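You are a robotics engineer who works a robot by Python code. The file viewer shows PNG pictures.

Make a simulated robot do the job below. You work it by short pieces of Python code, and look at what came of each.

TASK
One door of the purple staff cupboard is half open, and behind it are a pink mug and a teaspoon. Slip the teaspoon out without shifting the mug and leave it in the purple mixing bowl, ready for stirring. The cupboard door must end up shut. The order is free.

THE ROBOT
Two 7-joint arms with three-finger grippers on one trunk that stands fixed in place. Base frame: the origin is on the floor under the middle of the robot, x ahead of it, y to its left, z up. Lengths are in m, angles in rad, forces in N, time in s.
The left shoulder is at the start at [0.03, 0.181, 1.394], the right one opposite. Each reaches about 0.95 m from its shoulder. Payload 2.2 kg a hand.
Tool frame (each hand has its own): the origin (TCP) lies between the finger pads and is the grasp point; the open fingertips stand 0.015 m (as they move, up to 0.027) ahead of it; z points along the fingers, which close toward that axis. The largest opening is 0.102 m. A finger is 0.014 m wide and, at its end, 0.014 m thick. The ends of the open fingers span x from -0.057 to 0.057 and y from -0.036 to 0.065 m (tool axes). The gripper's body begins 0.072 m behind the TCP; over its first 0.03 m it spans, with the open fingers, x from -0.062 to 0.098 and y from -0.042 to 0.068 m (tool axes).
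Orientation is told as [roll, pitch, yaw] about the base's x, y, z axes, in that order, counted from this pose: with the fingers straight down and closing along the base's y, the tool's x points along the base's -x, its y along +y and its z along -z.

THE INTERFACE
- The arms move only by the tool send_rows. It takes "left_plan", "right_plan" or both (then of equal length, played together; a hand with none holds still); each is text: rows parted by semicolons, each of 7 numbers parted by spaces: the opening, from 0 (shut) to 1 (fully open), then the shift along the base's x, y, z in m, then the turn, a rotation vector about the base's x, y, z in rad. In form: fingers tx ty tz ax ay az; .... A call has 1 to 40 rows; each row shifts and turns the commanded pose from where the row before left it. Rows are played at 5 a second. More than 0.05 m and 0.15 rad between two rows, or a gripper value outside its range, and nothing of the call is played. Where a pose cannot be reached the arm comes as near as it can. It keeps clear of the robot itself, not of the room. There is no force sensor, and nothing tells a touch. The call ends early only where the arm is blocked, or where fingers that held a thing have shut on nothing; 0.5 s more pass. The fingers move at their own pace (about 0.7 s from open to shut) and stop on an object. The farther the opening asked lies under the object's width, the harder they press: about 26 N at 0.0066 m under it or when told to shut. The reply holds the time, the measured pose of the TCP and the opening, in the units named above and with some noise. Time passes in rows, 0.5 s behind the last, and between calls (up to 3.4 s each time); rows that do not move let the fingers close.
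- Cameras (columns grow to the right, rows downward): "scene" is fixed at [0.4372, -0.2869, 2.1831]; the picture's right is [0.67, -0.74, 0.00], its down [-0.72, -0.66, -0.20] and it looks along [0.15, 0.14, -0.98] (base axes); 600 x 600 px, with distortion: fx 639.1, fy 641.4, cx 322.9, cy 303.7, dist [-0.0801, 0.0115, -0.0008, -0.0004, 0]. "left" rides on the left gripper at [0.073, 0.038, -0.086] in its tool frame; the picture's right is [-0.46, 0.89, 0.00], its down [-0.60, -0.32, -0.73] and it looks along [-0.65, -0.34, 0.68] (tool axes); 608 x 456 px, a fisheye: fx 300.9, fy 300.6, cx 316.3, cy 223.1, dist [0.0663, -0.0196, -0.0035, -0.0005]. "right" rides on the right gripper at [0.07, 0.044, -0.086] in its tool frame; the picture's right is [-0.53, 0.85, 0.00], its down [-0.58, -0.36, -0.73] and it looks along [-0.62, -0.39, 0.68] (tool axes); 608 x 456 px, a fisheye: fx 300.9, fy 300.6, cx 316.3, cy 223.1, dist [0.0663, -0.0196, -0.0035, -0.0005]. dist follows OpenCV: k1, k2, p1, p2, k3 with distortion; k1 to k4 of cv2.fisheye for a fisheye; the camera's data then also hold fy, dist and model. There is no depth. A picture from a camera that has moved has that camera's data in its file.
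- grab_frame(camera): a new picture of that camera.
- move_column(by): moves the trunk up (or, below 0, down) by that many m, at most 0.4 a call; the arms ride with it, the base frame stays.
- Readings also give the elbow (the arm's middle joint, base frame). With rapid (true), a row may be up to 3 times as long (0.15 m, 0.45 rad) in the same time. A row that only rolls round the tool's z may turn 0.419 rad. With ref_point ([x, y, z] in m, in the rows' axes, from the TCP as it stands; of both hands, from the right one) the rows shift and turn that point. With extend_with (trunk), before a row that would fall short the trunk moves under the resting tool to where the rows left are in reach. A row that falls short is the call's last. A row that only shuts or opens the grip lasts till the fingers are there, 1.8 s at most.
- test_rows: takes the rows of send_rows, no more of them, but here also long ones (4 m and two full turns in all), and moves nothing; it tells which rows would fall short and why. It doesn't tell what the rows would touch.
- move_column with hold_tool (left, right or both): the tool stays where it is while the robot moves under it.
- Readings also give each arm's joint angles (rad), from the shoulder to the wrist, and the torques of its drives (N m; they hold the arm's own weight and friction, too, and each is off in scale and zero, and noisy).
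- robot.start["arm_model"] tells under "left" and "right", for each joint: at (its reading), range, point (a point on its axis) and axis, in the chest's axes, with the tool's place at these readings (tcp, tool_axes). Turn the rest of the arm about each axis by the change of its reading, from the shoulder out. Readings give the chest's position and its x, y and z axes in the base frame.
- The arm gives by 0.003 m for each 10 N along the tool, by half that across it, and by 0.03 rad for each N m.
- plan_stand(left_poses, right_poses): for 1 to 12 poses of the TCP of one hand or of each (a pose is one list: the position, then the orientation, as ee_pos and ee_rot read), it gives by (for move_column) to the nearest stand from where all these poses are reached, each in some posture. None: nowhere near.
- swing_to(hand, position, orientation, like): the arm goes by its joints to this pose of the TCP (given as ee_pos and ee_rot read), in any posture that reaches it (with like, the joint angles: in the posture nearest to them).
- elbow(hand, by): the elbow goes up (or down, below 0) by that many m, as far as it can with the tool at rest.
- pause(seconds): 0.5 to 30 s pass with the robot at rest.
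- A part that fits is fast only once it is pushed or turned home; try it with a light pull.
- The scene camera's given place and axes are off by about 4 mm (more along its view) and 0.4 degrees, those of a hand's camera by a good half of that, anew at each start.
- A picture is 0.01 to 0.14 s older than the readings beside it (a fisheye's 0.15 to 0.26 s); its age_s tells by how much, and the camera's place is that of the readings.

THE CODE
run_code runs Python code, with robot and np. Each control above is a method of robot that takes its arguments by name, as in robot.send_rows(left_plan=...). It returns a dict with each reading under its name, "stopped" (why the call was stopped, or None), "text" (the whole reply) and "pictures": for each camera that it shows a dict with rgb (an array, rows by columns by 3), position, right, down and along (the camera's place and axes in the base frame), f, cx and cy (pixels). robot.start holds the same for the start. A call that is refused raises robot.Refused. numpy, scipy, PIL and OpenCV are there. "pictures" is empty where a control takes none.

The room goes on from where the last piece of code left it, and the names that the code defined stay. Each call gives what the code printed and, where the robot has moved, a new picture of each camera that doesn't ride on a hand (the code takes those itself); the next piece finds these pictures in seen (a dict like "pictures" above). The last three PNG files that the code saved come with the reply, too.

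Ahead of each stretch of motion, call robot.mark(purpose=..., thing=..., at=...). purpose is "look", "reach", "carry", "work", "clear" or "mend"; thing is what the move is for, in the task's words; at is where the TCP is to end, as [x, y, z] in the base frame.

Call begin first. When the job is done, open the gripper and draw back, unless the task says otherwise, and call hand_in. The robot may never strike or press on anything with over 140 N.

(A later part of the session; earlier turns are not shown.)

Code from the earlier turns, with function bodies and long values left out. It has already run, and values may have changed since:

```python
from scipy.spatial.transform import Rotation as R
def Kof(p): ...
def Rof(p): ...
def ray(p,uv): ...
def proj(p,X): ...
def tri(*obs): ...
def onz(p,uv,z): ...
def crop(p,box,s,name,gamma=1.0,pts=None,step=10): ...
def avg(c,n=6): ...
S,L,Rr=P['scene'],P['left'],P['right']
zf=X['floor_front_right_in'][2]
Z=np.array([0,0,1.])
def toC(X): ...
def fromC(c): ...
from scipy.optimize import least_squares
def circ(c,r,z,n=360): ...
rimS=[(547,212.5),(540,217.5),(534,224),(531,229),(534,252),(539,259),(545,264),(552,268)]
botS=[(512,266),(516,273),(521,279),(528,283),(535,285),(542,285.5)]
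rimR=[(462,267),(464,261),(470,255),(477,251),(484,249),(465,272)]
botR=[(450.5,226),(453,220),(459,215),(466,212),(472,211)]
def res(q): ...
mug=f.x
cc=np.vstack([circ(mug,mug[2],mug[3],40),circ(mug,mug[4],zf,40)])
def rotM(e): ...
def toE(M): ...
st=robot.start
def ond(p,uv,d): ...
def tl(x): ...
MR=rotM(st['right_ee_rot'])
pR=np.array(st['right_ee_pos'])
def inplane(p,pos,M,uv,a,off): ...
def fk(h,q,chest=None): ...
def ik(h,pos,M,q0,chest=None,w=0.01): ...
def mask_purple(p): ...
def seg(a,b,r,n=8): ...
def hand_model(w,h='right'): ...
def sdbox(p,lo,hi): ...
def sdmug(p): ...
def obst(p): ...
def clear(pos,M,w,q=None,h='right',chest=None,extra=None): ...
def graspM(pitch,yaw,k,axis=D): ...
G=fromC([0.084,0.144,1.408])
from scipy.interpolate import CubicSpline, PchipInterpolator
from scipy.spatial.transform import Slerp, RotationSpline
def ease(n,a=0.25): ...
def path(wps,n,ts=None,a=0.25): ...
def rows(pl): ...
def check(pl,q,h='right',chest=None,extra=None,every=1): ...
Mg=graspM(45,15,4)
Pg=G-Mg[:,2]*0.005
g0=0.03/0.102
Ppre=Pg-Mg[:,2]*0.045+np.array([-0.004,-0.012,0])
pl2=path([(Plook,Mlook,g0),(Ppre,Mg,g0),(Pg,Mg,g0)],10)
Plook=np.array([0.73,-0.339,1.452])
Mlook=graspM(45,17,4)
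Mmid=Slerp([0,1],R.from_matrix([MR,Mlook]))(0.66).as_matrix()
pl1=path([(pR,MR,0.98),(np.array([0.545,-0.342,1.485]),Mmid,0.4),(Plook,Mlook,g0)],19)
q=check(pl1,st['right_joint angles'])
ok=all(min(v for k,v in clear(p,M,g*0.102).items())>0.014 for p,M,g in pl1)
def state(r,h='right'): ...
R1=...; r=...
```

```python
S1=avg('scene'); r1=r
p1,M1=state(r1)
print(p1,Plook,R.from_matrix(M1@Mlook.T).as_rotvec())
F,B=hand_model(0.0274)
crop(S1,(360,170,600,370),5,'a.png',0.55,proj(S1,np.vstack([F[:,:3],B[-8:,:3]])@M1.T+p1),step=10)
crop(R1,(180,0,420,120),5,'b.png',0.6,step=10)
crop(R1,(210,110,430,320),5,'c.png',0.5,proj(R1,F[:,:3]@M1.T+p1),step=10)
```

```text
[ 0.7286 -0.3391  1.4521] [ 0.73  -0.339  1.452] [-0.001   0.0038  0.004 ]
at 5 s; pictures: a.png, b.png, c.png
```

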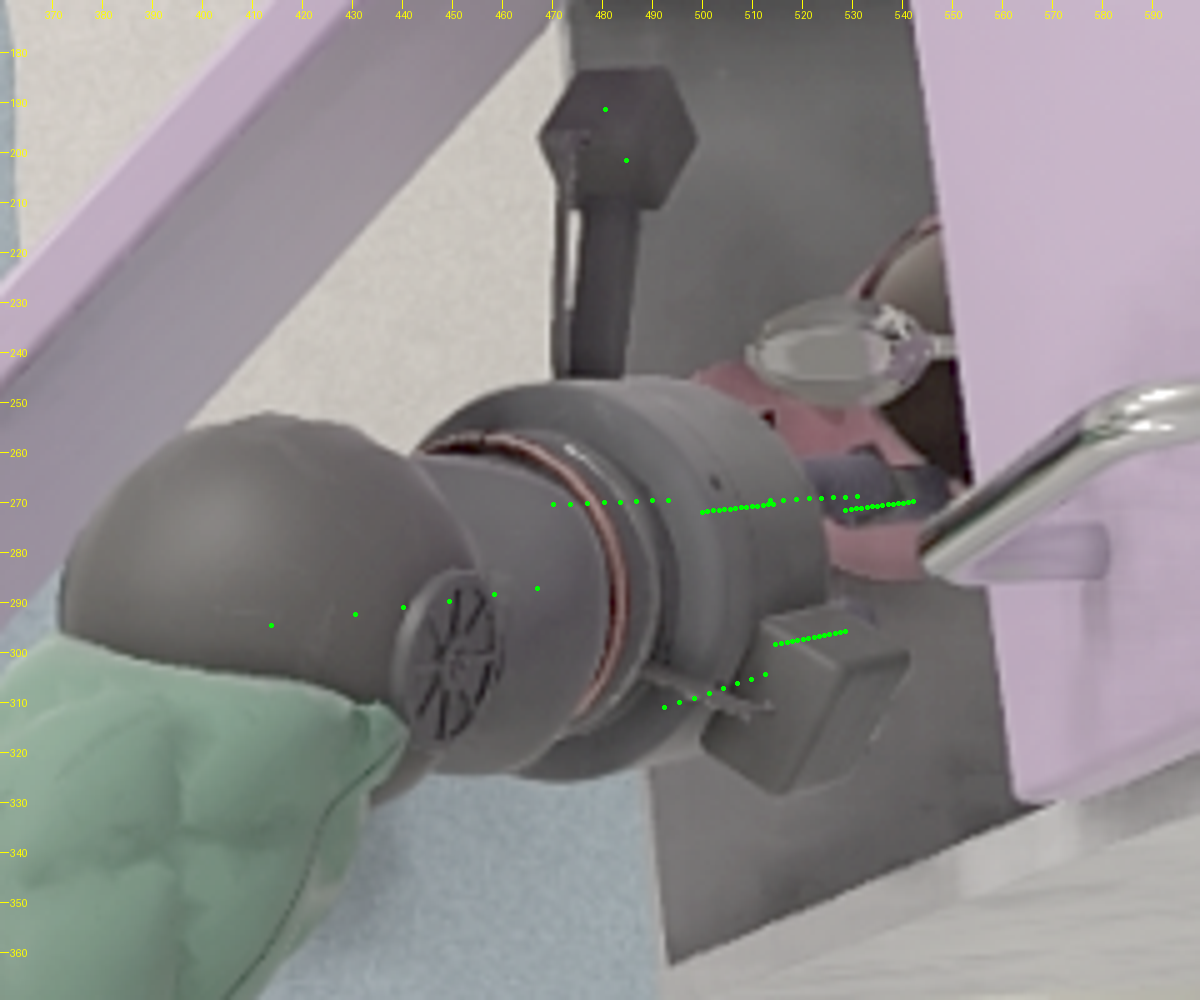

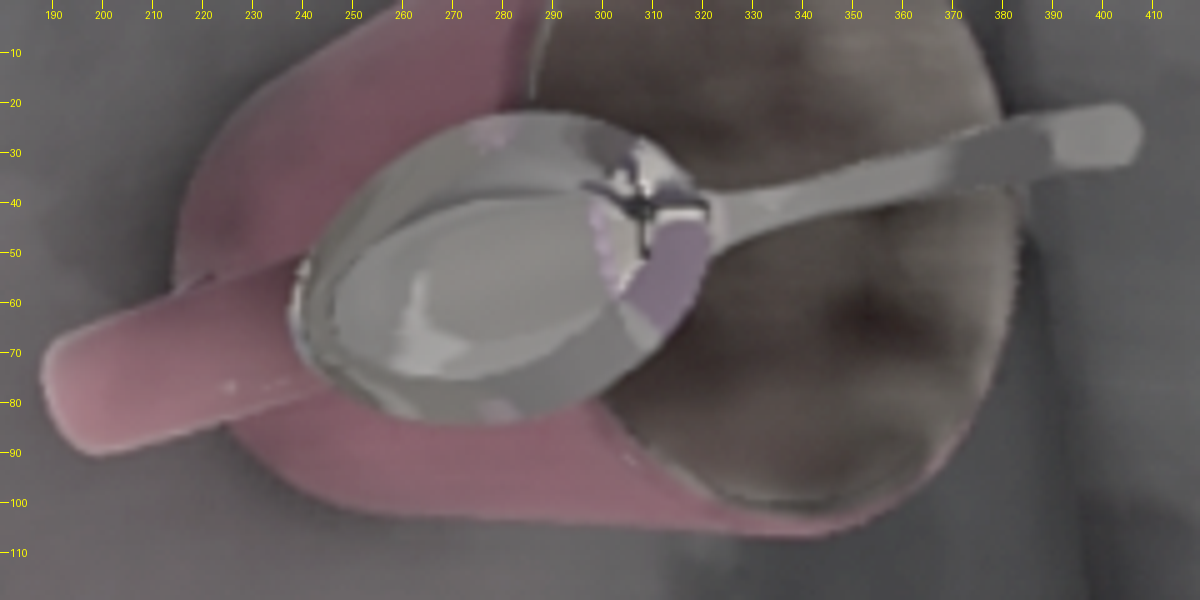

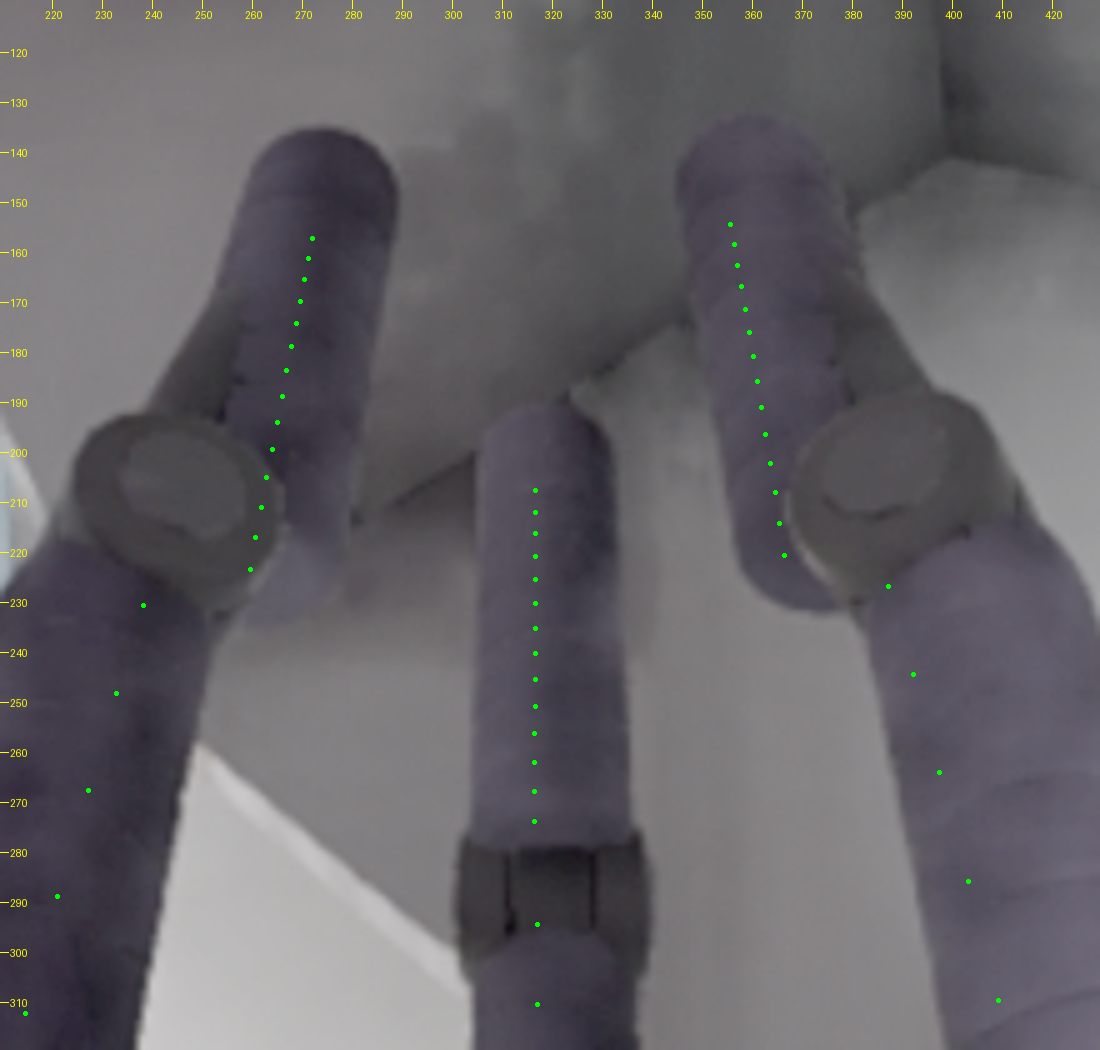

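```python
from scipy.ndimage import map_coordinates, gaussian_filter
def adj(p,x):
    q=dict(p); Rm=Rof(p); q['position']=p['position']+Rm@x[:3]; Rn=Rm@R.from_rotvec(x[3:6]).as_matrix()
    q['right'],q['down'],q['along']=Rn.T; return q
def edge(p,uv,n,rad=3):
    a=p.setdefault('_s',gaussian_filter((p['rgb']/255.)**0.6,(0.6,0.6,0)))
    n=np.array(n,float)/np.linalg.norm(n); t=np.arange(-rad,rad+.01,0.1); tn=np.array([-n[1],n[0]])
    v=0
    for o in [-1,0,1]:
        xy=np.array(uv)+t[:,None]*n+o*tn
        v=v+np.stack([map_coordinates(a[...,c],[xy[:,1],xy[:,0]],order=3) for c in range(3)],1)/3
    g=np.linalg.norm(np.gradient(v,axis=0),axis=1); i=g.argmax()
    return np.array(uv)+t[i]*n,g[i]*10,(0<i<len(t)-1)
def raydist_seg(o,d,a,b):
    ts=np.linspace(0,1,200)[:,None]; X=a+(b-a)*ts-o; return np.linalg.norm(X-np.outer(X@d,d),axis=1).min()
views=[(Rr,pR,MR,0.0995,0.009),(R1,p1,M1,0.0274,0.020)]
def fing_edges(p,pa,pos,M,w,zt,rad):
    out=[]
    for a in np.radians([90,210,330]):
        e=np.array([np.cos(a),np.sin(a),0])*(w/2+0.007)
        for dz in [-0.002,-0.006,-0.01,-0.016,-0.022,-0.028]:
            c=pos+M@(e+Z*(zt+dz)); v=c-pa['position']; v/=np.linalg.norm(v); s=np.cross(v,M[:,2]); s/=np.linalg.norm(s)
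            for sg in [1,-1]:
                if dz<-0.011 and (sg*s)@(M@e)>0.3*np.linalg.norm(e): continue
                u0,u1=proj(pa,[c,c+sg*s*0.007]); u,g,ok=edge(p,u1,u1-u0,rad)
                if ok: out.append((a,u,0))
        c=pos+M@(e+Z*zt); v=c-pa['position']; v/=np.linalg.norm(v); s=M[:,2]-v*(v@M[:,2]); s/=np.linalg.norm(s)
        u0,u1=proj(pa,[c,c+s*0.007]); u,g,ok=edge(p,u1,u1-u0,rad+3)
        if ok: out.append((a,u,1))
    return out
xr=np.zeros(6)
FE=[fing_edges(p,adj(p,xr),pos,M,w,zt,6) for p,pos,M,w,zt in views]
def fres(xr,dr,rad,dzt):
    out=[]
    for (p,pos,M,w,zt),fe in zip(views,FE):
        pa=adj(p,xr)
        for a,u,tip in fe:
            e=np.array([np.cos(a),np.sin(a),0])*(w/2+0.007+dr); o,d=ray(pa,u)
            out.append(raydist_seg(o,d,pos+M@(e+Z*(zt-0.05)),pos+M@(e+Z*(zt+(dzt if tip else 0.01))))-rad)
    return np.array(out)/0.0002
f=least_squares(lambda x:np.r_[fres(x[:6],x[6],0.007+x[7],x[8]),x[:3]/0.0025,x[3:6]/0.004,x[6]/0.001,x[8]/0.001],np.zeros(9),loss='soft_l1',x_scale=0.001)
print(f.x*1000,np.round(f.fun,1)); xr=f.x[:6]
crop(R1,(210,110,430,320),5,'c.png',0.5,[u for a,u,t in FE[1]],step=10)
crop(Rr,(100,90,520,360),3,'b.png',0.6,[u for a,u,t in FE[0]],step=20)
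crop(R1,(0,0,240,280),4,'a.png',0.7,step=10)
```

```text
[  0.4632   1.2183  -0.0191   3.6046  -1.8238 -13.4863   0.0164  -0.2955
   0.2924] [ -2.3   2.8  -1.8   1.7  -1.1   1.6   0.4  -0.3  -1.3   3.8  -2.2   0.8
  -3.3   0.2  -0.3  -0.   -0.6  -0.1  -0.7   0.8   0.5   0.4  -0.9  -0.2
  -0.5  -0.4  -0.   -0.8   0.2  -1.1  -1.6  -1.8  -4.   10.4  10.1  -4.3
   8.3 -20.5   6.7  -5.2   6.6  -6.    7.   -8.    5.8  -8.5   8.   -8.9
   9.   -8.5   9.9   0.6   0.5   0.8   1.5   0.1   1.6  -0.3  -0.6   1.6
  12.6   0.2   0.5  -0.    0.9  -0.5  -3.4   0.    0.3]
at 5 s; pictures: c.png, b.png, a.png
```

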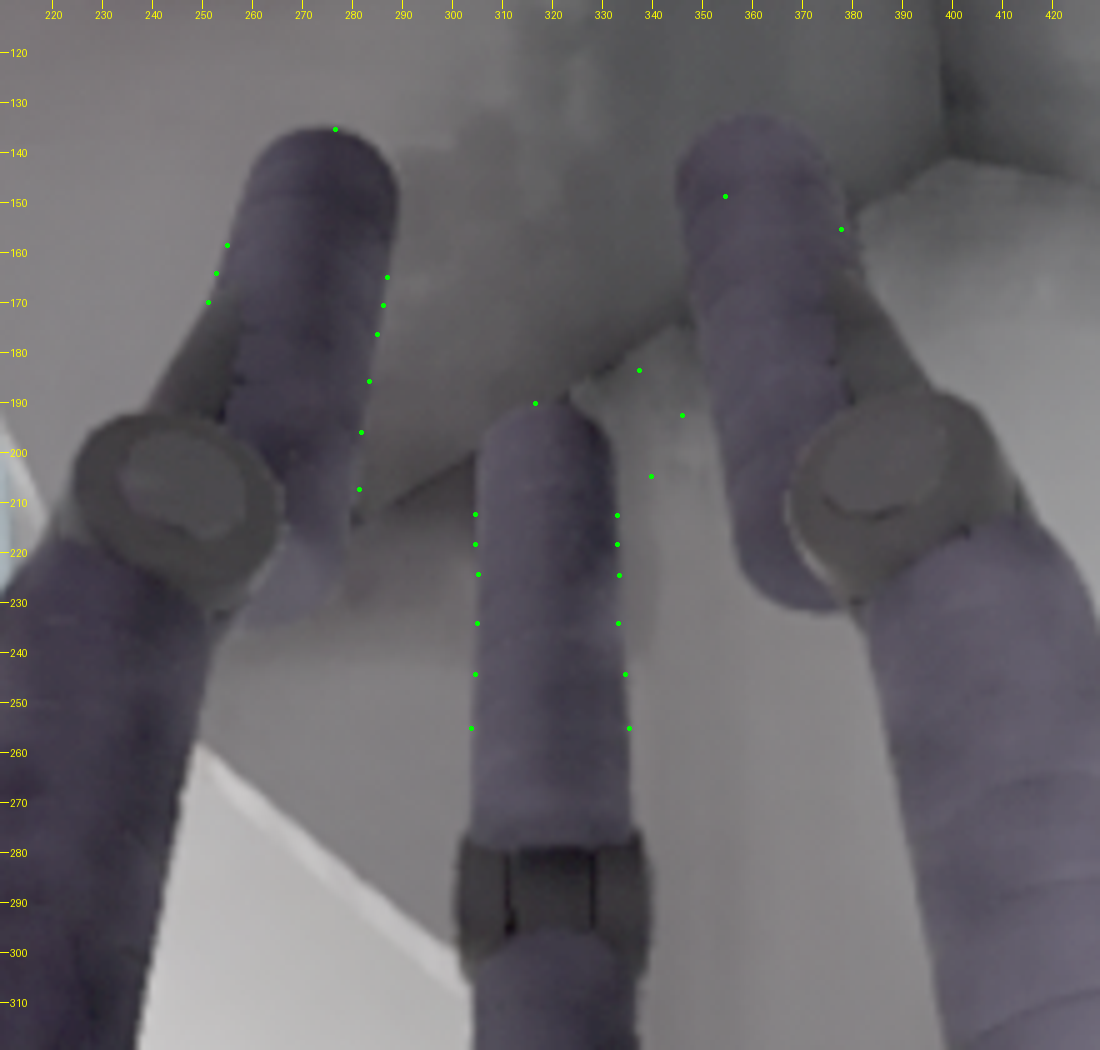

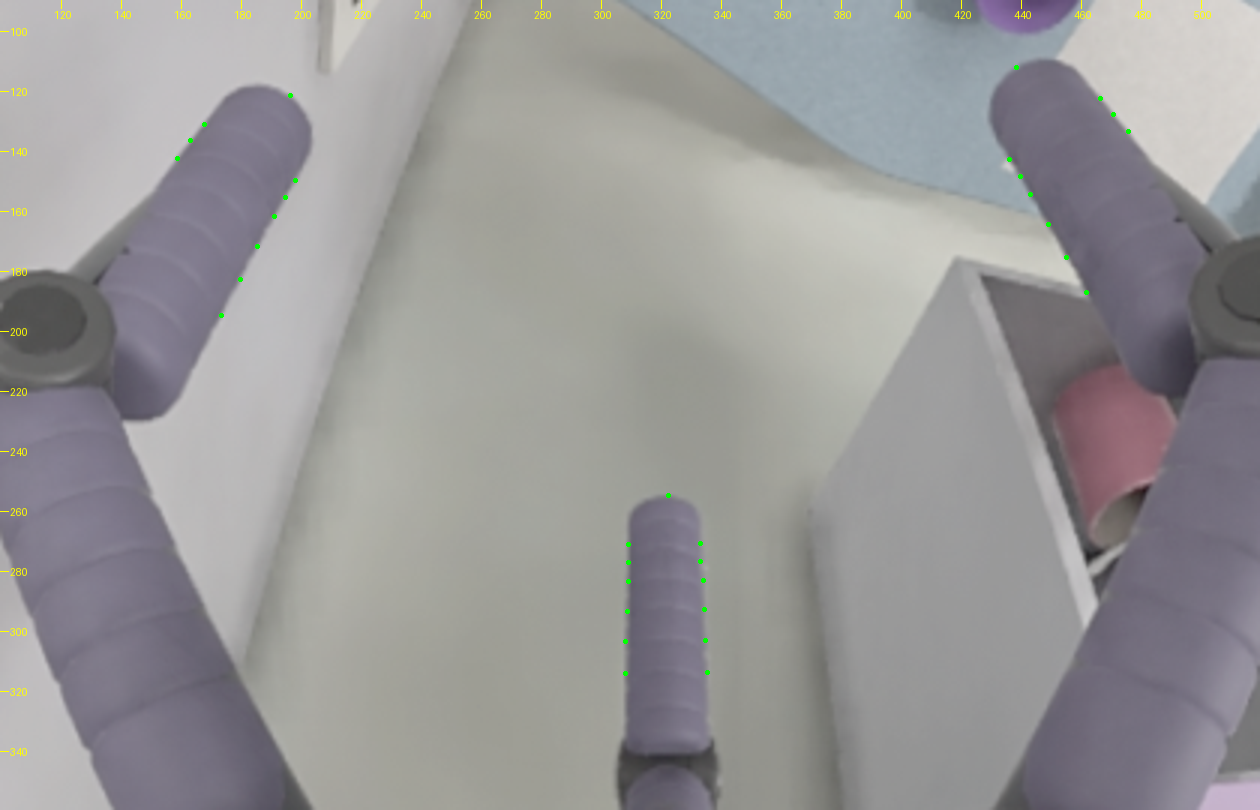

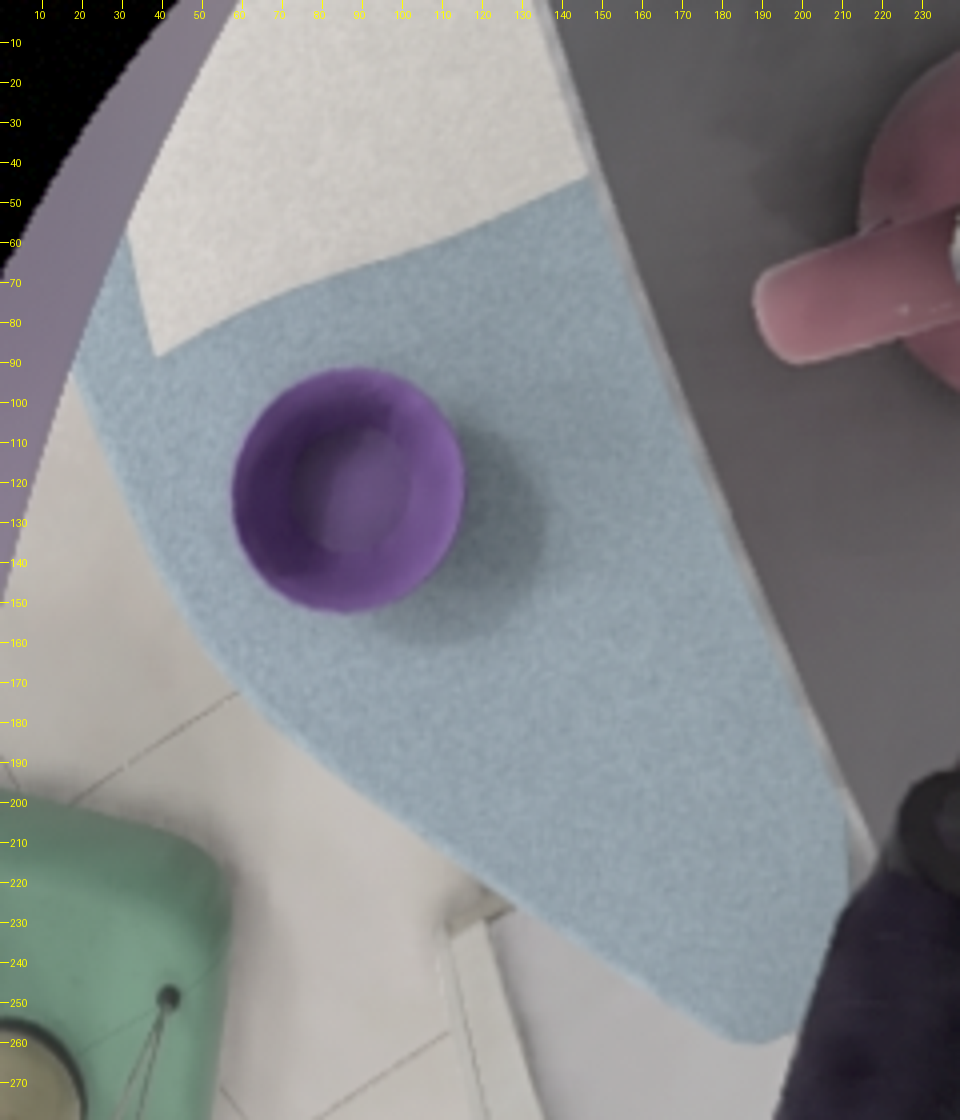

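```python
g=robot.grab_frame(camera='right'); print({k:v for k,v in g.items() if k!='pictures'})
for p,pos,M in [(Rr,pR,MR),(R1,p1,M1),(R1,Plook,Mlook)]:
    print((p['position']-pos)@M,(M.T@Rof(p)).T.ravel())
for k,p in r1['pictures'].items():
    if k=='right': print('r1',(p['position']-p1)@M1,(M1.T@Rof(p)).T.ravel(),p['position'],R1['position'])
print(r1['pictures'].keys())
```

```text
{'stopped': None, 'text': 'taken', 'taken': ''}
[ 0.0692  0.0423 -0.0857] [-0.5336  0.8457  0.0002 -0.577  -0.3639 -0.7311 -0.6184 -0.3903  0.6821]
[ 0.0697  0.0453 -0.0861] [-0.5354  0.8445  0.0024 -0.5776 -0.3641 -0.7306 -0.6162 -0.3926  0.6827]
[ 0.0691  0.0444 -0.0869] [-0.5315  0.8471  0.0053 -0.5802 -0.3594 -0.7308 -0.6172 -0.3916  0.6825]
dict_keys([])
at 5 s; pictures: none, as the robot has not moved
```

```python
print(np.array([robot.grab_frame(camera='right')['pictures']['right']['position'] for i in range(4)]))
az=np.arctan2(0.5336,0.8457); el=np.arctan2(0.7309,0.6824)
er=np.array([np.cos(az),np.sin(az),0]); rgt=np.array([-np.sin(az),np.cos(az),0]); alg=-er*np.sin(el)+Z*np.cos(el)
Rtc=np.stack([rgt,np.cross(alg,rgt),alg],1); ptc=er*0.0825+Z*-0.086
def toolpose(p):
    M=R.from_matrix(Rof(p)@Rtc.T).as_matrix(); return p['position']-M@ptc,M
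print(toolpose(Rr)[0],pR,toolpose(R1)[0],p1)
views=[(Rr,*toolpose(Rr),0.0995,0.009),(R1,*toolpose(R1),0.0274,0.020)]
a0,a1,a2=np.radians([90,210,330])
FE[1]=[e for e in FE[1] if abs(e[0]-a0)>0.1]+[(a0,np.array(u),0) for u in [(344.8,147),(350,180),(356,217),(379.3,159)]]+[(a0,np.array((358,132.5)),1)]
W={'ffr':[('S',(492.7,362.5)),('L',(212,252.5)),('R0',(426.5,181.5))],
'fro':[('S',(492,372)),('L',(208,247.5)),('R0',(418.5,175))],
'bowl':[('S',(399.4,315)),('L',(297,139)),('R0',(442.8,82.7)),('R1',(86.6,121.8))],
'bowlb':[('S',(396.7,319.3)),('L',(298.2,130.5)),('R0',(437,76)),('R1',(87.3,121.9))],
'cloth1':[('L',(338,121)),('R0',(475.5,69)),('R1',(38.7,88.8))],
'cloth2':[('S',(356,148.5)),('L',(420.5,148.5))],
'uph':[('S',(580,279.5)),('R0',(525,393))],
'dfo':[('S',(332,313.5)),('L',(271.5,179.5)),('R0',(529.5,83))],
'anchor':[('S',(228,481.5)),('R1',(41.5,249))],
'tip':[('S',(508.5,240.3)),('R1',(237.5,62))],
'neck':[('S',(546,239)),('R1',(321.5,44))]}
base={'S':S,'L':L,'R0':Rr,'R1':R1}
rim1=[(370.5,2),(377,14),(382.5,40),(383,55),(380.5,70),(374,85),(364,96),(352,102),(340,104),(325,101.5),(312,95),(303,86)]
bot1=[(250,5.5),(238,13),(226,23),(218,36),(214.3,52),(226,86),(236,95),(248,101)]
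W0=np.array([tri(*[(base[c],u) for c,u in v])[0] for v in W.values()])
def cams(x): return {'S':adj(S,x[9:15]),'L':adj(L,x[15:21]),'R0':adj(Rr,x[:6]),'R1':adj(R1,x[:6])}
def circres(p,uvs,c,r,z):
    return [(np.linalg.norm(onz(p,u,z)[:2]-c)-r) for u in uvs]
def allres(x):
    C=cams(x); m=x[21:27]; Wp=x[27:].reshape(-1,3)
    o=[fres(x[:6],x[6],0.007+x[7],x[8])*0.7,x[:3]/0.0025,x[3:6]/0.004,[x[6]/0.001,x[8]/0.001],x[9:12]/[.004,.004,.008],x[12:15]/0.007,x[15:18]/0.0025,x[18:21]/0.004]
    for Xw,v in zip(Wp,W.values()):
        for c,u in v: o.append((proj(C[c],Xw)[0]-u)/0.8)
    o.append(np.array(circres(C['S'],rimS,m[:2],m[2],m[3])+circres(C['S'],botS,m[:2],m[4],m[5]))/0.001)
    o.append(np.array(circres(C['R0'],rimR,m[:2],m[2],m[3])+circres(C['R0'],botR,m[:2],m[4],m[5]))/0.002)
    o.append(np.array(circres(C['R1'],rim1,m[:2],m[2],m[3]))/0.0006); o.append(np.array(circres(C['R1'],bot1[2:],m[:2],m[4],m[5]))/0.001)
    return np.concatenate(o)
x0=np.r_[np.zeros(21),mug,zf,W0.ravel()]
f=least_squares(allres,x0,loss='soft_l1',x_scale=0.001,max_nfev=30); xb=f.x
print(xb[:21]*1000); print('mug',xb[21:27],toC([*xb[21:23],xb[24]])); print(np.round(f.fun,1))
for k,v in zip(W,xb[27:].reshape(-1,3)): print(k,v,toC(v))
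C=cams(xb); xr=xb[:6]
for z in [1.404,1.407,1.41]:
    print(z,[toC(onz(C['R1'],u,z)).round(4).tolist() for u in [(330,42),(345,38),(362,33.5),(378,30),(395,27),(408,26)]])
```

```text
[[ 0.7331 -0.257   1.539 ]
 [ 0.7331 -0.257   1.539 ]
 [ 0.7331 -0.257   1.539 ]
 [ 0.7331 -0.257   1.539 ]]
[ 0.3755 -0.4332  1.6128] [ 0.3749 -0.4314  1.6131] [ 0.7293 -0.3392  1.4528] [ 0.7286 -0.3391  1.4521]
[-0.9943  2.0175 -1.9132  0.8233  3.2903 -1.797   1.3944 -0.2443  0.9322
  0.4882 -0.8808 -0.0316 -0.9899  0.6537  9.4536 -0.3354  1.9728 -0.8504
 -1.495   0.4233  0.6156]
mug [ 0.8215 -0.3512  0.0394  1.4076  0.0385  1.3154] [0.0789 0.1401 1.4076]
[-0.2  0.9  0.1  0.3  0.5  0.4 -0.3 -0.7 -1.3 -1.1 -0.2 -0.1 -1.1 -0.3
  0.9 -0.3  0.3 -0.1  0.   0.8  0.6  0.8 -2.5  1.5 -0.8  1.2 -0.4  0.8
 -0.   0.3 -0.3 -0.6 -0.5  0.1  1.2 -0.2  0.8 -0.1 -0.4 -1.2 -0.4  0.
 -0.4  0.4  0.2  4.1  0.4 -0.5  0.4  0.4 -0.3  0.7 -0.9 -1.4 -0.1  2.3
  0.4 -0.7 -2.1 -1.3  2.2 -0.4  0.8 -0.8  0.2  0.8 -0.4  1.4  0.9  0.1
 -0.2 -0.  -0.1  0.1  1.4 -0.1  0.8 -0.3 -0.4  0.1  0.2  0.1 -0.1 -0.
  0.7 -0.1 -0.9 -0.1 -0.3 -0.3 -0.3 -0.1  0.2  0.1 -0.4  0.4 -0.3 -0.1
  0.2  0.2  0.5 -0.2 -0.1 -0.2 -0.4 -0.1  0.6  0.1  0.   0.3  0.3 -0.3
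 -0.1 -0.1  0.1  0.   0.   0.1  0.  -0.1 -0.1 -0.1  0.1 -0.2 -0.3 -0.2
  0.2 -0.3 -0.2  0.2  0.2 -0.4 -0.1  0.6 -0.4 -0.2  0.2 -0.   0.   0.
 -0.   0.2 -0.6 -0.   0.9  0.1  0.1 -0.1  0.4 -0.  -0.6 -0.1 -0.5 -0.7
 -0.2  0.6  0.5  0.5  0.3 -0.6  1.1 -0.9  0.2  0.3  0.  -0.2 -1.2 -0.4
 -0.9  0.5  1.4  1.6  0.6 -0.7 -1.1 -0.8  0.1 -0.1  0.3  0.4  0.9  0.5
  0.2  0.1]
ffr [ 0.6645 -0.3946  1.3167] [-0.001  -0.0018  1.3167]
fro [ 0.6568 -0.4034  1.3041] [-0.0001 -0.0135  1.3041]
bowl [ 0.7142 -0.2424  0.9334] [-0.0738  0.1407  0.9334]
bowlb [ 0.7137 -0.2423  0.8849] [-0.0743  0.1404  0.8849]
cloth1 [ 0.7429 -0.1252  0.882 ] [-0.1366  0.2438  0.882 ]
cloth2 [0.9456 0.0709 0.879 ] [-0.1328  0.5258  0.879 ]
uph [ 0.6767 -0.363   1.667 ] [-0.0148  0.0291  1.667 ]
dfo [ 0.5697 -0.1844  1.3114] [-0.2169  0.0792  1.3114]
anchor [ 0.1417 -0.163   0.1926] [-0.5339 -0.2091  0.1926]
tip [ 0.7744 -0.3012  1.4119] [0.0104 0.142  1.4119]
neck [ 0.8055 -0.3357  1.416 ] [0.0567 0.1397 1.416 ]
1.404 [[0.0739, 0.1393, 1.404], [0.0866, 0.1397, 1.404], [0.1024, 0.1405, 1.404], [0.119, 0.1409, 1.404], [0.1387, 0.1412, 1.404], [0.1556, 0.1406, 1.404]]
1.407 [[0.0711, 0.1394, 1.407], [0.0835, 0.1398, 1.407], [0.099, 0.1405, 1.407], [0.1152, 0.141, 1.407], [0.1345, 0.1412, 1.407], [0.151, 0.1407, 1.407]]
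1.41 [[0.0684, 0.1395, 1.41], [0.0805, 0.1399, 1.41], [0.0956, 0.1406, 1.41], [0.1114, 0.141, 1.41], [0.1303, 0.1413, 1.41], [0.1464, 0.1407, 1.41]]
at 5 s; pictures: none, as the robot has not moved
```

```python
def intool(p,pos,M):
    q=dict(p); q['position']=(p['position']-pos)@M
    for k in ['right','down','along']: q[k]=p[k]@M
    return q
A=intool(C['S'],*toolpose(Rr)); Bq=intool(C['S'],*toolpose(R1))
for a,b in [((438,575),(512,311)),((417.5,556),(529,303)),((461,566),(515.5,328)),((412,548.5),(541,300)),((451,556),(528.5,325))]:
    print(tri((A,a),(Bq,b)))
S_=C['S']; Rr_=C['R0']
for uv in [(506,347.5),(540,345),(580,340)]: print('ceil',toC(ond(Rr_,uv,0)))
print('door',onz(S_,(345.5,262),1.61),onz(S_,(526,66),1.61),onz(S_,(335,254),1.61),onz(S_,(521,52.5),1.61))
```

```text
(array([-0.0455,  0.0293, -0.1281]), [0.0007, 0.0007])
(array([-0.0459,  0.0452, -0.1191]), [0.0011, 0.0011])
(array([-0.0601,  0.0175, -0.1147]), [0.0009, 0.0009])
(array([-0.0458,  0.0448, -0.0883]), [0.0009, 0.0009])
(array([-0.0609,  0.0198, -0.0885]), [0.0014, 0.0014])
ceil [-0.      0.0353  1.6065]
ceil [0.     0.1021 1.6073]
ceil [0.     0.2077 1.6076]
door [ 0.5692 -0.1968  1.61  ] [ 0.8451 -0.1978  1.61  ] [ 0.5684 -0.1844  1.61  ] [ 0.854  -0.1846  1.61  ]
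at 5 s; pictures: none, as the robot has not moved
```

```python
_hm=hand_model
def hand_model(w,h='right'):
    F,B=_hm(w,h); a=np.radians(149); e=np.array([np.cos(a),np.sin(a),0]); t=np.array([-np.sin(a),np.cos(a),0])
    bx=[[*(e*0.060+t*s+Z*z),0.005] for s in [-0.013,0,0.013] for z in [-0.091,-0.104,-0.117]]
    return F,np.vstack([bx,B])
mug=np.array([0.8215,-0.3512,0.0400,1.4076,0.039]); zf=1.3155
def sdspoon(p):
    c=toC(p); hd=np.min([np.linalg.norm(c-[0.034+0.0235*k*np.cos(t),0.141+0.0135*k*np.sin(t),1.414],axis=1) for t in np.linspace(0,6.28,40) for k in [0.3,0.65,1]],0)-0.001
    return hd,sdbox(c,[0.055,0.1375,1.409],[0.15,0.143,1.414])
cdir=graspM(45,15,0)[:,1]
def gpose(d,s=0.1403,z=1.412): return fromC([d,s,z])-cdir*0.0032-Mg[:,2]*0.005
def fine(pos,M,w):
    F,_=hand_model(w); p=F[:,:3]@M.T+pos; hd,hn=sdspoon(p); m=sdmug(p)
    return [((v-F[:,3]).reshape(3,-1).min(1)*1000).round(1).tolist() for v in (m,hd,hn)]
for d in [0.078,0.081,0.084,0.087]:
    print(d,fine(gpose(d),Mg,0.03),fine(gpose(d),Mg,0.0115))
Pg=gpose(0.082); print(Pg)
pc,Mc=toolpose(R1)
Ppre=Pg-Mg[:,2]*0.036+np.array([-0.002,-0.005,0])
pl2=path([(Plook,Mlook,g0),(Ppre,Mg,g0)],6)
q=check(pl2,r1['right_joint angles'])
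pl3=path([(Ppre,Mg,g0),(Pg,Mg,g0)],6)
q=check(pl3,q)
for p,M,g in pl2+pl3: print(fine(p,M,0.03))
```

```text
0.078 [[5.1, 8.7, 2.2], [27.2, 11.9, -3.9], [4.1, 8.4, 4.5]] [[8.9, 12.8, 8.1], [18.2, 7.4, -1.9], [-0.5, -0.9, -0.5]]
0.081 [[3.5, 8.8, 3.1], [29.3, 13.7, -3.6], [4.1, 8.4, 4.2]] [[6.3, 13.4, 8.5], [20.3, 9.5, -0.2], [-0.5, -0.9, -0.5]]
0.084 [[2.3, 6.9, 3.1], [31.3, 15.6, -3.2], [4.1, 8.4, 4.1]] [[3.7, 12.3, 9.3], [22.4, 11.5, 0.7], [-0.5, -0.9, -0.5]]
0.087 [[1.9, 4.6, 3.3], [33.5, 17.5, -2.8], [4.1, 8.4, 4.1]] [[1.1, 9.5, 10.5], [24.5, 13.5, 0.8], [-0.5, -0.9, -0.5]]
[ 0.8229 -0.3492  1.4163]
0 [0.006 0.084 1.452] [ 0.    0.49  0.06  1.34 -1.04  0.7   2.45] 0.0 {'ceil': 0.04, 'uph': 0.054, 'rwall': 0.023, 'door': 0.018, 'mug': 0.039}
1 [0.01  0.088 1.451] [ 0.    0.51  0.05  1.32 -1.03  0.71  2.44] 0.0 {'ceil': 0.038, 'uph': 0.05, 'rwall': 0.023, 'door': 0.018, 'mug': 0.033}
2 [0.021 0.098 1.449] [ 0.    0.56  0.04  1.26 -1.01  0.72  2.41] 0.0 {'ceil': 0.035, 'uph': 0.043, 'rwall': 0.028, 'door': 0.017, 'mug': 0.021}
3 [0.031 0.107 1.447] [ 0.    0.61  0.02  1.2  -0.99  0.74  2.37] 0.0 {'ceil': 0.034, 'uph': 0.038, 'rwall': 0.035, 'door': 0.017, 'mug': 0.01}
4 [0.041 0.117 1.445] [ 0.    0.67  0.    1.13 -0.97  0.76  2.34] 0.0 {'ceil': 0.031, 'uph': 0.035, 'rwall': 0.043, 'door': 0.016, 'mug': 0.005}
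5 [0.051 0.127 1.443] [ 0.    0.73 -0.02  1.06 -0.95  0.78  2.3 ] 0.0 {'ceil': 0.025, 'uph': 0.035, 'rwall': 0.053, 'door': 0.016, 'mug': 0.006}
6 [0.056 0.131 1.442] [ 0.    0.76 -0.03  1.03 -0.94  0.79  2.28] 0.0 {'ceil': 0.022, 'uph': 0.036, 'rwall': 0.057, 'door': 0.015, 'mug': 0.008}
0 [0.056 0.131 1.442] [ 0.    0.76 -0.03  1.03 -0.94  0.79  2.28] 0.0 {'ceil': 0.022, 'uph': 0.036, 'rwall': 0.057, 'door': 0.015, 'mug': 0.008}
1 [0.058 0.132 1.439] [ 0.01  0.77 -0.03  1.02 -0.94  0.79  2.28] 0.0 {'ceil': 0.022, 'uph': 0.037, 'rwall': 0.059, 'door': 0.016, 'mug': 0.008}
2 [0.063 0.134 1.434] [ 0.01  0.79 -0.04  1.   -0.93  0.79  2.27] 0.0 {'ceil': 0.023, 'uph': 0.039, 'door': 0.018, 'mug': 0.007}
3 [0.067 0.137 1.429] [ 0.02  0.81 -0.04  0.97 -0.93  0.79  2.26] 0.0 {'ceil': 0.023, 'uph': 0.041, 'door': 0.019, 'mug': 0.007}
4 [0.072 0.139 1.424] [ 0.02  0.83 -0.04  0.95 -0.92  0.79  2.25] 0.0 {'ceil': 0.022, 'uph': 0.043, 'door': 0.021, 'mug': 0.006}
5 [0.077 0.141 1.419] [ 0.03  0.86 -0.05  0.93 -0.91  0.79  2.24] 0.0 {'ceil': 0.02, 'uph': 0.046, 'door': 0.022, 'mug': 0.005}
6 [0.079 0.142 1.416] [ 0.03  0.87 -0.05  0.91 -0.91  0.79  2.24] 0.0 {'ceil': 0.02, 'uph': 0.047, 'door': 0.023, 'mug': 0.003}
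[[43.4, 51.3, 39.4], [42.1, 55.5, 25.8], [53.7, 73.2, 54.5]]
[[39.9, 45.3, 33.5], [38.7, 50.7, 20.2], [48.6, 67.3, 48.2]]
[[34.7, 32.2, 21.0], [32.7, 40.7, 8.6], [38.6, 54.5, 34.2]]
[[33.2, 20.0, 10.4], [28.6, 31.8, 0.5], [31.1, 42.5, 20.5]]
[[35.9, 10.5, 5.4], [26.9, 24.8, -1.9], [25.3, 32.0, 7.6]]
[[41.7, 7.6, 6.5], [28.8, 20.3, -2.7], [21.9, 22.3, -2.1]]
[[38.5, 8.8, 8.3], [31.0, 19.1, -4.2], [21.0, 17.9, -0.6]]
[[38.5, 8.8, 8.3], [31.0, 19.1, -4.2], [21.0, 17.9, -0.6]]
[[35.2, 7.9, 8.0], [30.9, 18.7, -4.1], [18.6, 16.3, -0.2]]
[[27.9, 7.2, 7.4], [30.7, 17.7, -3.5], [13.6, 13.5, 0.7]]
[[20.7, 8.0, 6.8], [30.5, 16.7, -3.4], [9.0, 11.2, 1.7]]
[[13.4, 8.9, 6.0], [30.3, 15.7, -2.9], [5.5, 9.8, 2.7]]
[[6.2, 8.9, 5.3], [30.0, 14.8, -2.6], [3.9, 8.8, 3.7]]
[[3.0, 8.3, 3.1], [30.0, 14.3, -3.6], [4.1, 8.4, 4.1]]
at 5 s; pictures: none, as the robot has not moved
```

```python
def hand_model(w,h='right'):
    r=w/2+0.007; rm=r+0.006; Lp=0.051; zm=-0.0745+np.sqrt(Lp**2-(rm-0.030)**2)
    F=[];B=[]
    for a in np.radians([90,210,330]):
        e=np.array([np.cos(a),np.sin(a),0]); t=np.array([-np.sin(a),np.cos(a),0])
        F+=seg(e*r+Z*(zm+0.006),e*r+Z*(zm+0.0445),0.007,14)
        for k in [-0.006,0.006]:
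            for b in np.linspace(0,6.283,10,endpoint=False): F.append([*(e*(rm+0.004*np.cos(b))+Z*(zm+0.004*np.sin(b))+t*k),0.003])
        F+=seg(e*rm+Z*(zm-0.003),e*0.03+Z*-0.0745,0.008,10)
    a=np.radians(149); e=np.array([np.cos(a),np.sin(a),0]); t=np.array([-np.sin(a),np.cos(a),0])
    B+=[[*(e*0.060+t*s+Z*z),0.005] for s in [-0.013,0,0.013] for z in [-0.091,-0.104,-0.117]]
    for z in np.linspace(-0.082,-0.125,5):
        for a in np.linspace(0,2*np.pi,24,endpoint=False): B.append([0.032*np.cos(a),0.032*np.sin(a),z,0.0105])
    B+=seg([0,0,-0.14],[0,0,-0.2],0.034,5); B.append([0,0,-0.2285,0.042])
    c=np.array([0.07,0.044,-0.086]) if h=='right' else np.array([0.073,0.038,-0.086]); al=np.array([-0.62,-0.39,0.68])
    B+=seg(c-al*0.010,c-al*0.018,0.019,2)
    return np.array(F),np.array(B)
def obst(p):
    c=toC(p)
    return {'ceil':np.minimum(sdbox(c,[0,-0.013,1.605],[0.3,1,2.0]),sdbox(c,[-0.019,-0.013,1.615],[0,1,2])),
     'uph':sdbox(c,[-0.056,0.022,1.657],[0,0.038,1.78]),
     'rwall':sdbox(c,[0,-0.014,1.3],[0.3,0,2]),'floor':sdbox(c,[0,-0.014,1.298],[0.3,1,1.317]),
     'door':sdbox(p,[0.567,-0.198,1.303],[0.87,-0.181,1.614]),'wall':sdbox(c,[-0.28,-0.6,0],[0.3,-0.36,2.5]),
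     'board':sdbox(c,[-0.19,-0.3,0.84],[0.25,1,0.882]),'mug':sdmug(p)}
def gpose(pitch,yaw,d,off=0.0032,s=0.1403,z=1.412,zt=0.0055):
    M=graspM(pitch,yaw,4); return fromC([d,s,z])-graspM(pitch,yaw,0)[:,1]*off-M[:,2]*zt,M
for pitch,yaw in [(45,15),(48,15),(48,18)]:
  for d in [0.081,0.084]:
    p,M=gpose(pitch,yaw,d); c=clear(p,M,0.025)
    print(pitch,yaw,d,c['ceil'],c['door'],fine(p,M,0.025),fine(p,M,0.0115))
```

```text
45 15 0.081 0.028 0.027 [[4.4, 9.9, 4.9], [26.8, 12.3, -2.3], [2.9, 5.8, 2.8]] [[7.3, 13.3, 9.0], [20.3, 9.4, -0.1], [-0.5, -0.9, -0.5]]
45 15 0.084 0.026 0.029 [[2.7, 8.9, 5.0], [28.9, 14.2, -2.2], [2.9, 5.8, 2.8]] [[4.7, 12.9, 9.8], [22.4, 11.5, 1.8], [-0.5, -0.9, -0.5]]
48 15 0.081 0.017 0.032 [[3.4, 11.4, 6.4], [27.6, 13.2, -1.8], [2.9, 5.9, 2.9]] [[7.1, 15.1, 10.5], [21.1, 10.3, 0.5], [-0.5, -0.8, -0.4]]
48 15 0.084 0.014 0.034 [[1.5, 9.2, 6.6], [29.8, 15.2, -0.7], [2.9, 5.9, 2.9]] [[4.5, 13.3, 11.3], [23.3, 12.5, 2.5], [-0.5, -0.8, -0.4]]
48 18 0.081 0.014 0.039 [[3.5, 10.7, 7.3], [27.9, 13.4, -1.5], [2.8, 5.8, 2.9]] [[7.1, 14.3, 11.3], [21.3, 10.5, 0.8], [-0.5, -0.9, -0.5]]
48 18 0.084 0.012 0.041 [[1.7, 9.8, 7.6], [30.1, 15.4, 0.1], [2.8, 5.8, 2.9]] [[4.5, 13.7, 12.1], [23.5, 12.7, 2.8], [-0.5, -0.9, -0.5]]
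at 5 s; pictures: none, as the robot has not moved
```

```python
g1=0.022/0.102
Pg,Mg=gpose(47,16,0.084,off=0.0037)
Ppre=Pg-Mg[:,2]*0.034+np.array([0,0,0.010])
Pm=(Plook+Ppre)/2+[0,0,0.004]
pl2=path([(Plook,Mlook,g1),(Pm,Slerp([0,1],R.from_matrix([Mlook,Mg]))(.5).as_matrix(),g1),(Ppre,Mg,g1)],6)
q=check(pl2,r1['right_joint angles'])
pl3=path([(Ppre,Mg,g1),(Pg,Mg,g1)],6)
q=check(pl3,q)
for p,M,g in pl2+pl3: print(fine(p,M,0.022))
```

```text
0 [0.006 0.084 1.452] [ 0.    0.49  0.06  1.34 -1.04  0.7   2.45] 0.0 {'ceil': 0.043, 'uph': 0.057, 'rwall': 0.023, 'door': 0.02, 'mug': 0.04}
1 [0.011 0.089 1.453] [ 0.    0.51  0.05  1.31 -1.02  0.71  2.42] 0.0 {'ceil': 0.038, 'uph': 0.052, 'rwall': 0.023, 'door': 0.02, 'mug': 0.035}
2 [0.021 0.099 1.455] [-0.    0.57  0.02  1.24 -0.97  0.74  2.37] 0.0 {'ceil': 0.031, 'uph': 0.041, 'rwall': 0.029, 'door': 0.02, 'mug': 0.026}
3 [0.032 0.11  1.456] [-0.    0.63 -0.    1.16 -0.93  0.77  2.31] 0.0 {'ceil': 0.027, 'uph': 0.034, 'rwall': 0.037, 'door': 0.02, 'mug': 0.02}
4 [0.043 0.121 1.455] [-0.    0.7  -0.03  1.08 -0.9   0.8   2.26] 0.0 {'ceil': 0.027, 'uph': 0.03, 'rwall': 0.046, 'door': 0.02, 'mug': 0.018}
5 [0.053 0.132 1.453] [-0.    0.77 -0.05  0.99 -0.86  0.84  2.2 ] 0.0 {'ceil': 0.021, 'uph': 0.03, 'rwall': 0.058, 'door': 0.02, 'mug': 0.018}
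6 [0.058 0.136 1.452] [-0.    0.81 -0.07  0.94 -0.84  0.85  2.18] 0.0 {'ceil': 0.018, 'uph': 0.029, 'door': 0.02, 'mug': 0.018}
0 [0.058 0.136 1.452] [-0.    0.81 -0.07  0.94 -0.84  0.85  2.18] 0.0 {'ceil': 0.018, 'uph': 0.029, 'door': 0.02, 'mug': 0.018}
1 [0.06  0.137 1.449] [ 0.    0.82 -0.07  0.94 -0.84  0.85  2.18] 0.0 {'ceil': 0.018, 'uph': 0.03, 'door': 0.021, 'mug': 0.017}
2 [0.065 0.138 1.441] [ 0.01  0.83 -0.07  0.92 -0.84  0.84  2.17] 0.0 {'ceil': 0.02, 'uph': 0.031, 'door': 0.023, 'mug': 0.014}
3 [0.069 0.14  1.434] [ 0.02  0.85 -0.07  0.91 -0.84  0.84  2.17] 0.0 {'ceil': 0.018, 'uph': 0.033, 'door': 0.026, 'mug': 0.013}
4 [0.074 0.141 1.427] [ 0.02  0.87 -0.07  0.89 -0.84  0.83  2.16] 0.0 {'ceil': 0.016, 'uph': 0.036, 'door': 0.028, 'mug': 0.012}
5 [0.078 0.142 1.42 ] [ 0.03  0.89 -0.07  0.87 -0.83  0.83  2.16] 0.0 {'ceil': 0.014, 'uph': 0.04, 'door': 0.03, 'mug': 0.006}
6 [0.08  0.143 1.417] [ 0.03  0.9  -0.07  0.86 -0.83  0.82  2.15] 0.0 {'ceil': 0.014, 'uph': 0.042, 'door': 0.031, 'mug': 0.002}
[[43.0, 49.8, 40.0], [41.4, 52.6, 28.4], [54.5, 70.6, 55.2]]
[[40.9, 44.5, 35.1], [39.2, 47.9, 23.5], [50.1, 64.7, 49.1]]
[[38.6, 33.6, 25.8], [35.7, 38.6, 15.2], [41.8, 52.1, 36.0]]
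[[39.3, 25.2, 19.8], [33.6, 30.7, 11.5], [36.1, 40.3, 23.9]]
[[42.9, 21.0, 18.1], [32.7, 24.4, 10.7], [32.1, 30.0, 14.4]]
[[47.8, 21.2, 18.5], [34.0, 20.3, 8.5], [29.3, 20.6, 9.9]]
[[43.0, 23.1, 18.4], [35.7, 19.5, 8.5], [28.0, 16.4, 10.3]]
[[43.0, 23.1, 18.4], [35.7, 19.5, 8.5], [28.0, 16.4, 10.3]]
[[39.3, 21.4, 16.7], [34.6, 18.5, 6.7], [24.9, 13.5, 8.0]]
[[31.0, 18.2, 13.9], [33.1, 17.4, 5.0], [18.1, 8.0, 4.5]]
[[22.7, 15.7, 12.7], [31.7, 16.4, 3.7], [11.7, 4.4, 3.9]]
[[14.2, 13.8, 12.0], [30.3, 15.4, 2.4], [6.1, 3.2, 3.4]]
[[5.8, 11.8, 10.5], [28.9, 14.4, 1.0], [2.8, 3.6, 2.8]]
[[2.0, 10.6, 7.4], [28.3, 14.0, 0.1], [2.6, 3.8, 2.6]]
at 5 s; pictures: none, as the robot has not moved
```

```python
robot.mark(purpose='reach',thing='teaspoon',at=Pg.round(4).tolist())
r2=robot.send_rows(right_plan=rows(pl2)); print(r2['text'])
R2=avg('right'); p2,M2=toolpose(R2); print(p2,Ppre,R.from_matrix(M2@Mg.T).as_rotvec(),R.from_matrix(state(r2)[1]@Mg.T).as_rotvec())
R2a=adj(R2,xr)
def spoonpts(): 
    t=np.linspace(0,6.28,24); return np.vstack([fromC(np.stack([0.034+0.0235*np.cos(t),0.141+0.0135*np.sin(t),0*t+1.414],1)),fromC([[d,0.1403,1.412] for d in np.arange(0.06,0.151,0.01)]),circ(mug,mug[2],mug[3],40)])
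crop(R2,(0,0,608,456),2,'a.png',0.6,step=50)
crop(R2,(160,40,460,280),4,'b.png',0.55,proj(R2a,spoonpts()),step=10)
```

```text
rows 6 max step [0.015 0.009]
clock: 7.2
left_ee_pos: [0.4192, -0.0248, 1.5856]
left_ee_rot: [0.0, 0.002, 0.0]
left_gripper_width: 0.1002
left_joint angles: [-0.723, 0.344, 0.007, 1.365, -0.264, 1.66, 0.731]
left_joint torques: [-4.26, -12.26, -10.86, -9.5, -0.03, 0.07, -0.02]
left_elbow: [0.1513, 0.1966, 1.751]
right_ee_pos: [0.8033, -0.3369, 1.4528]
right_ee_rot: [0.741, -0.1, -1.967]
right_gripper_width: 0.0197
right_joint angles: [-0.007, 0.782, -0.054, 0.962, -0.848, 0.855, 2.19]
right_joint torques: [-8.8, -23.27, -16.17, -9.55, -0.54, -1.03, -0.11]
right_elbow: [0.3135, -0.2644, 1.6261]
right joints allow a turn about the tool's z of: [0.873, -5.061]
trunk travel left (down, up): [-0.478, 0.062]
chest position: [0.0047, -0.0012, 1.3926]
chest axes: [[1.0, 0.0, -0.0033], [0.0, 1.0, 0.0009], [0.0033, -0.0009, 1.0]]
[ 0.8034 -0.3381  1.4548] [ 0.8042 -0.339   1.4518] [0.0003 0.0041 0.0012] [0.0034 0.0028 0.0021]
at 7 s; pictures: scene, a.png, b.png
```

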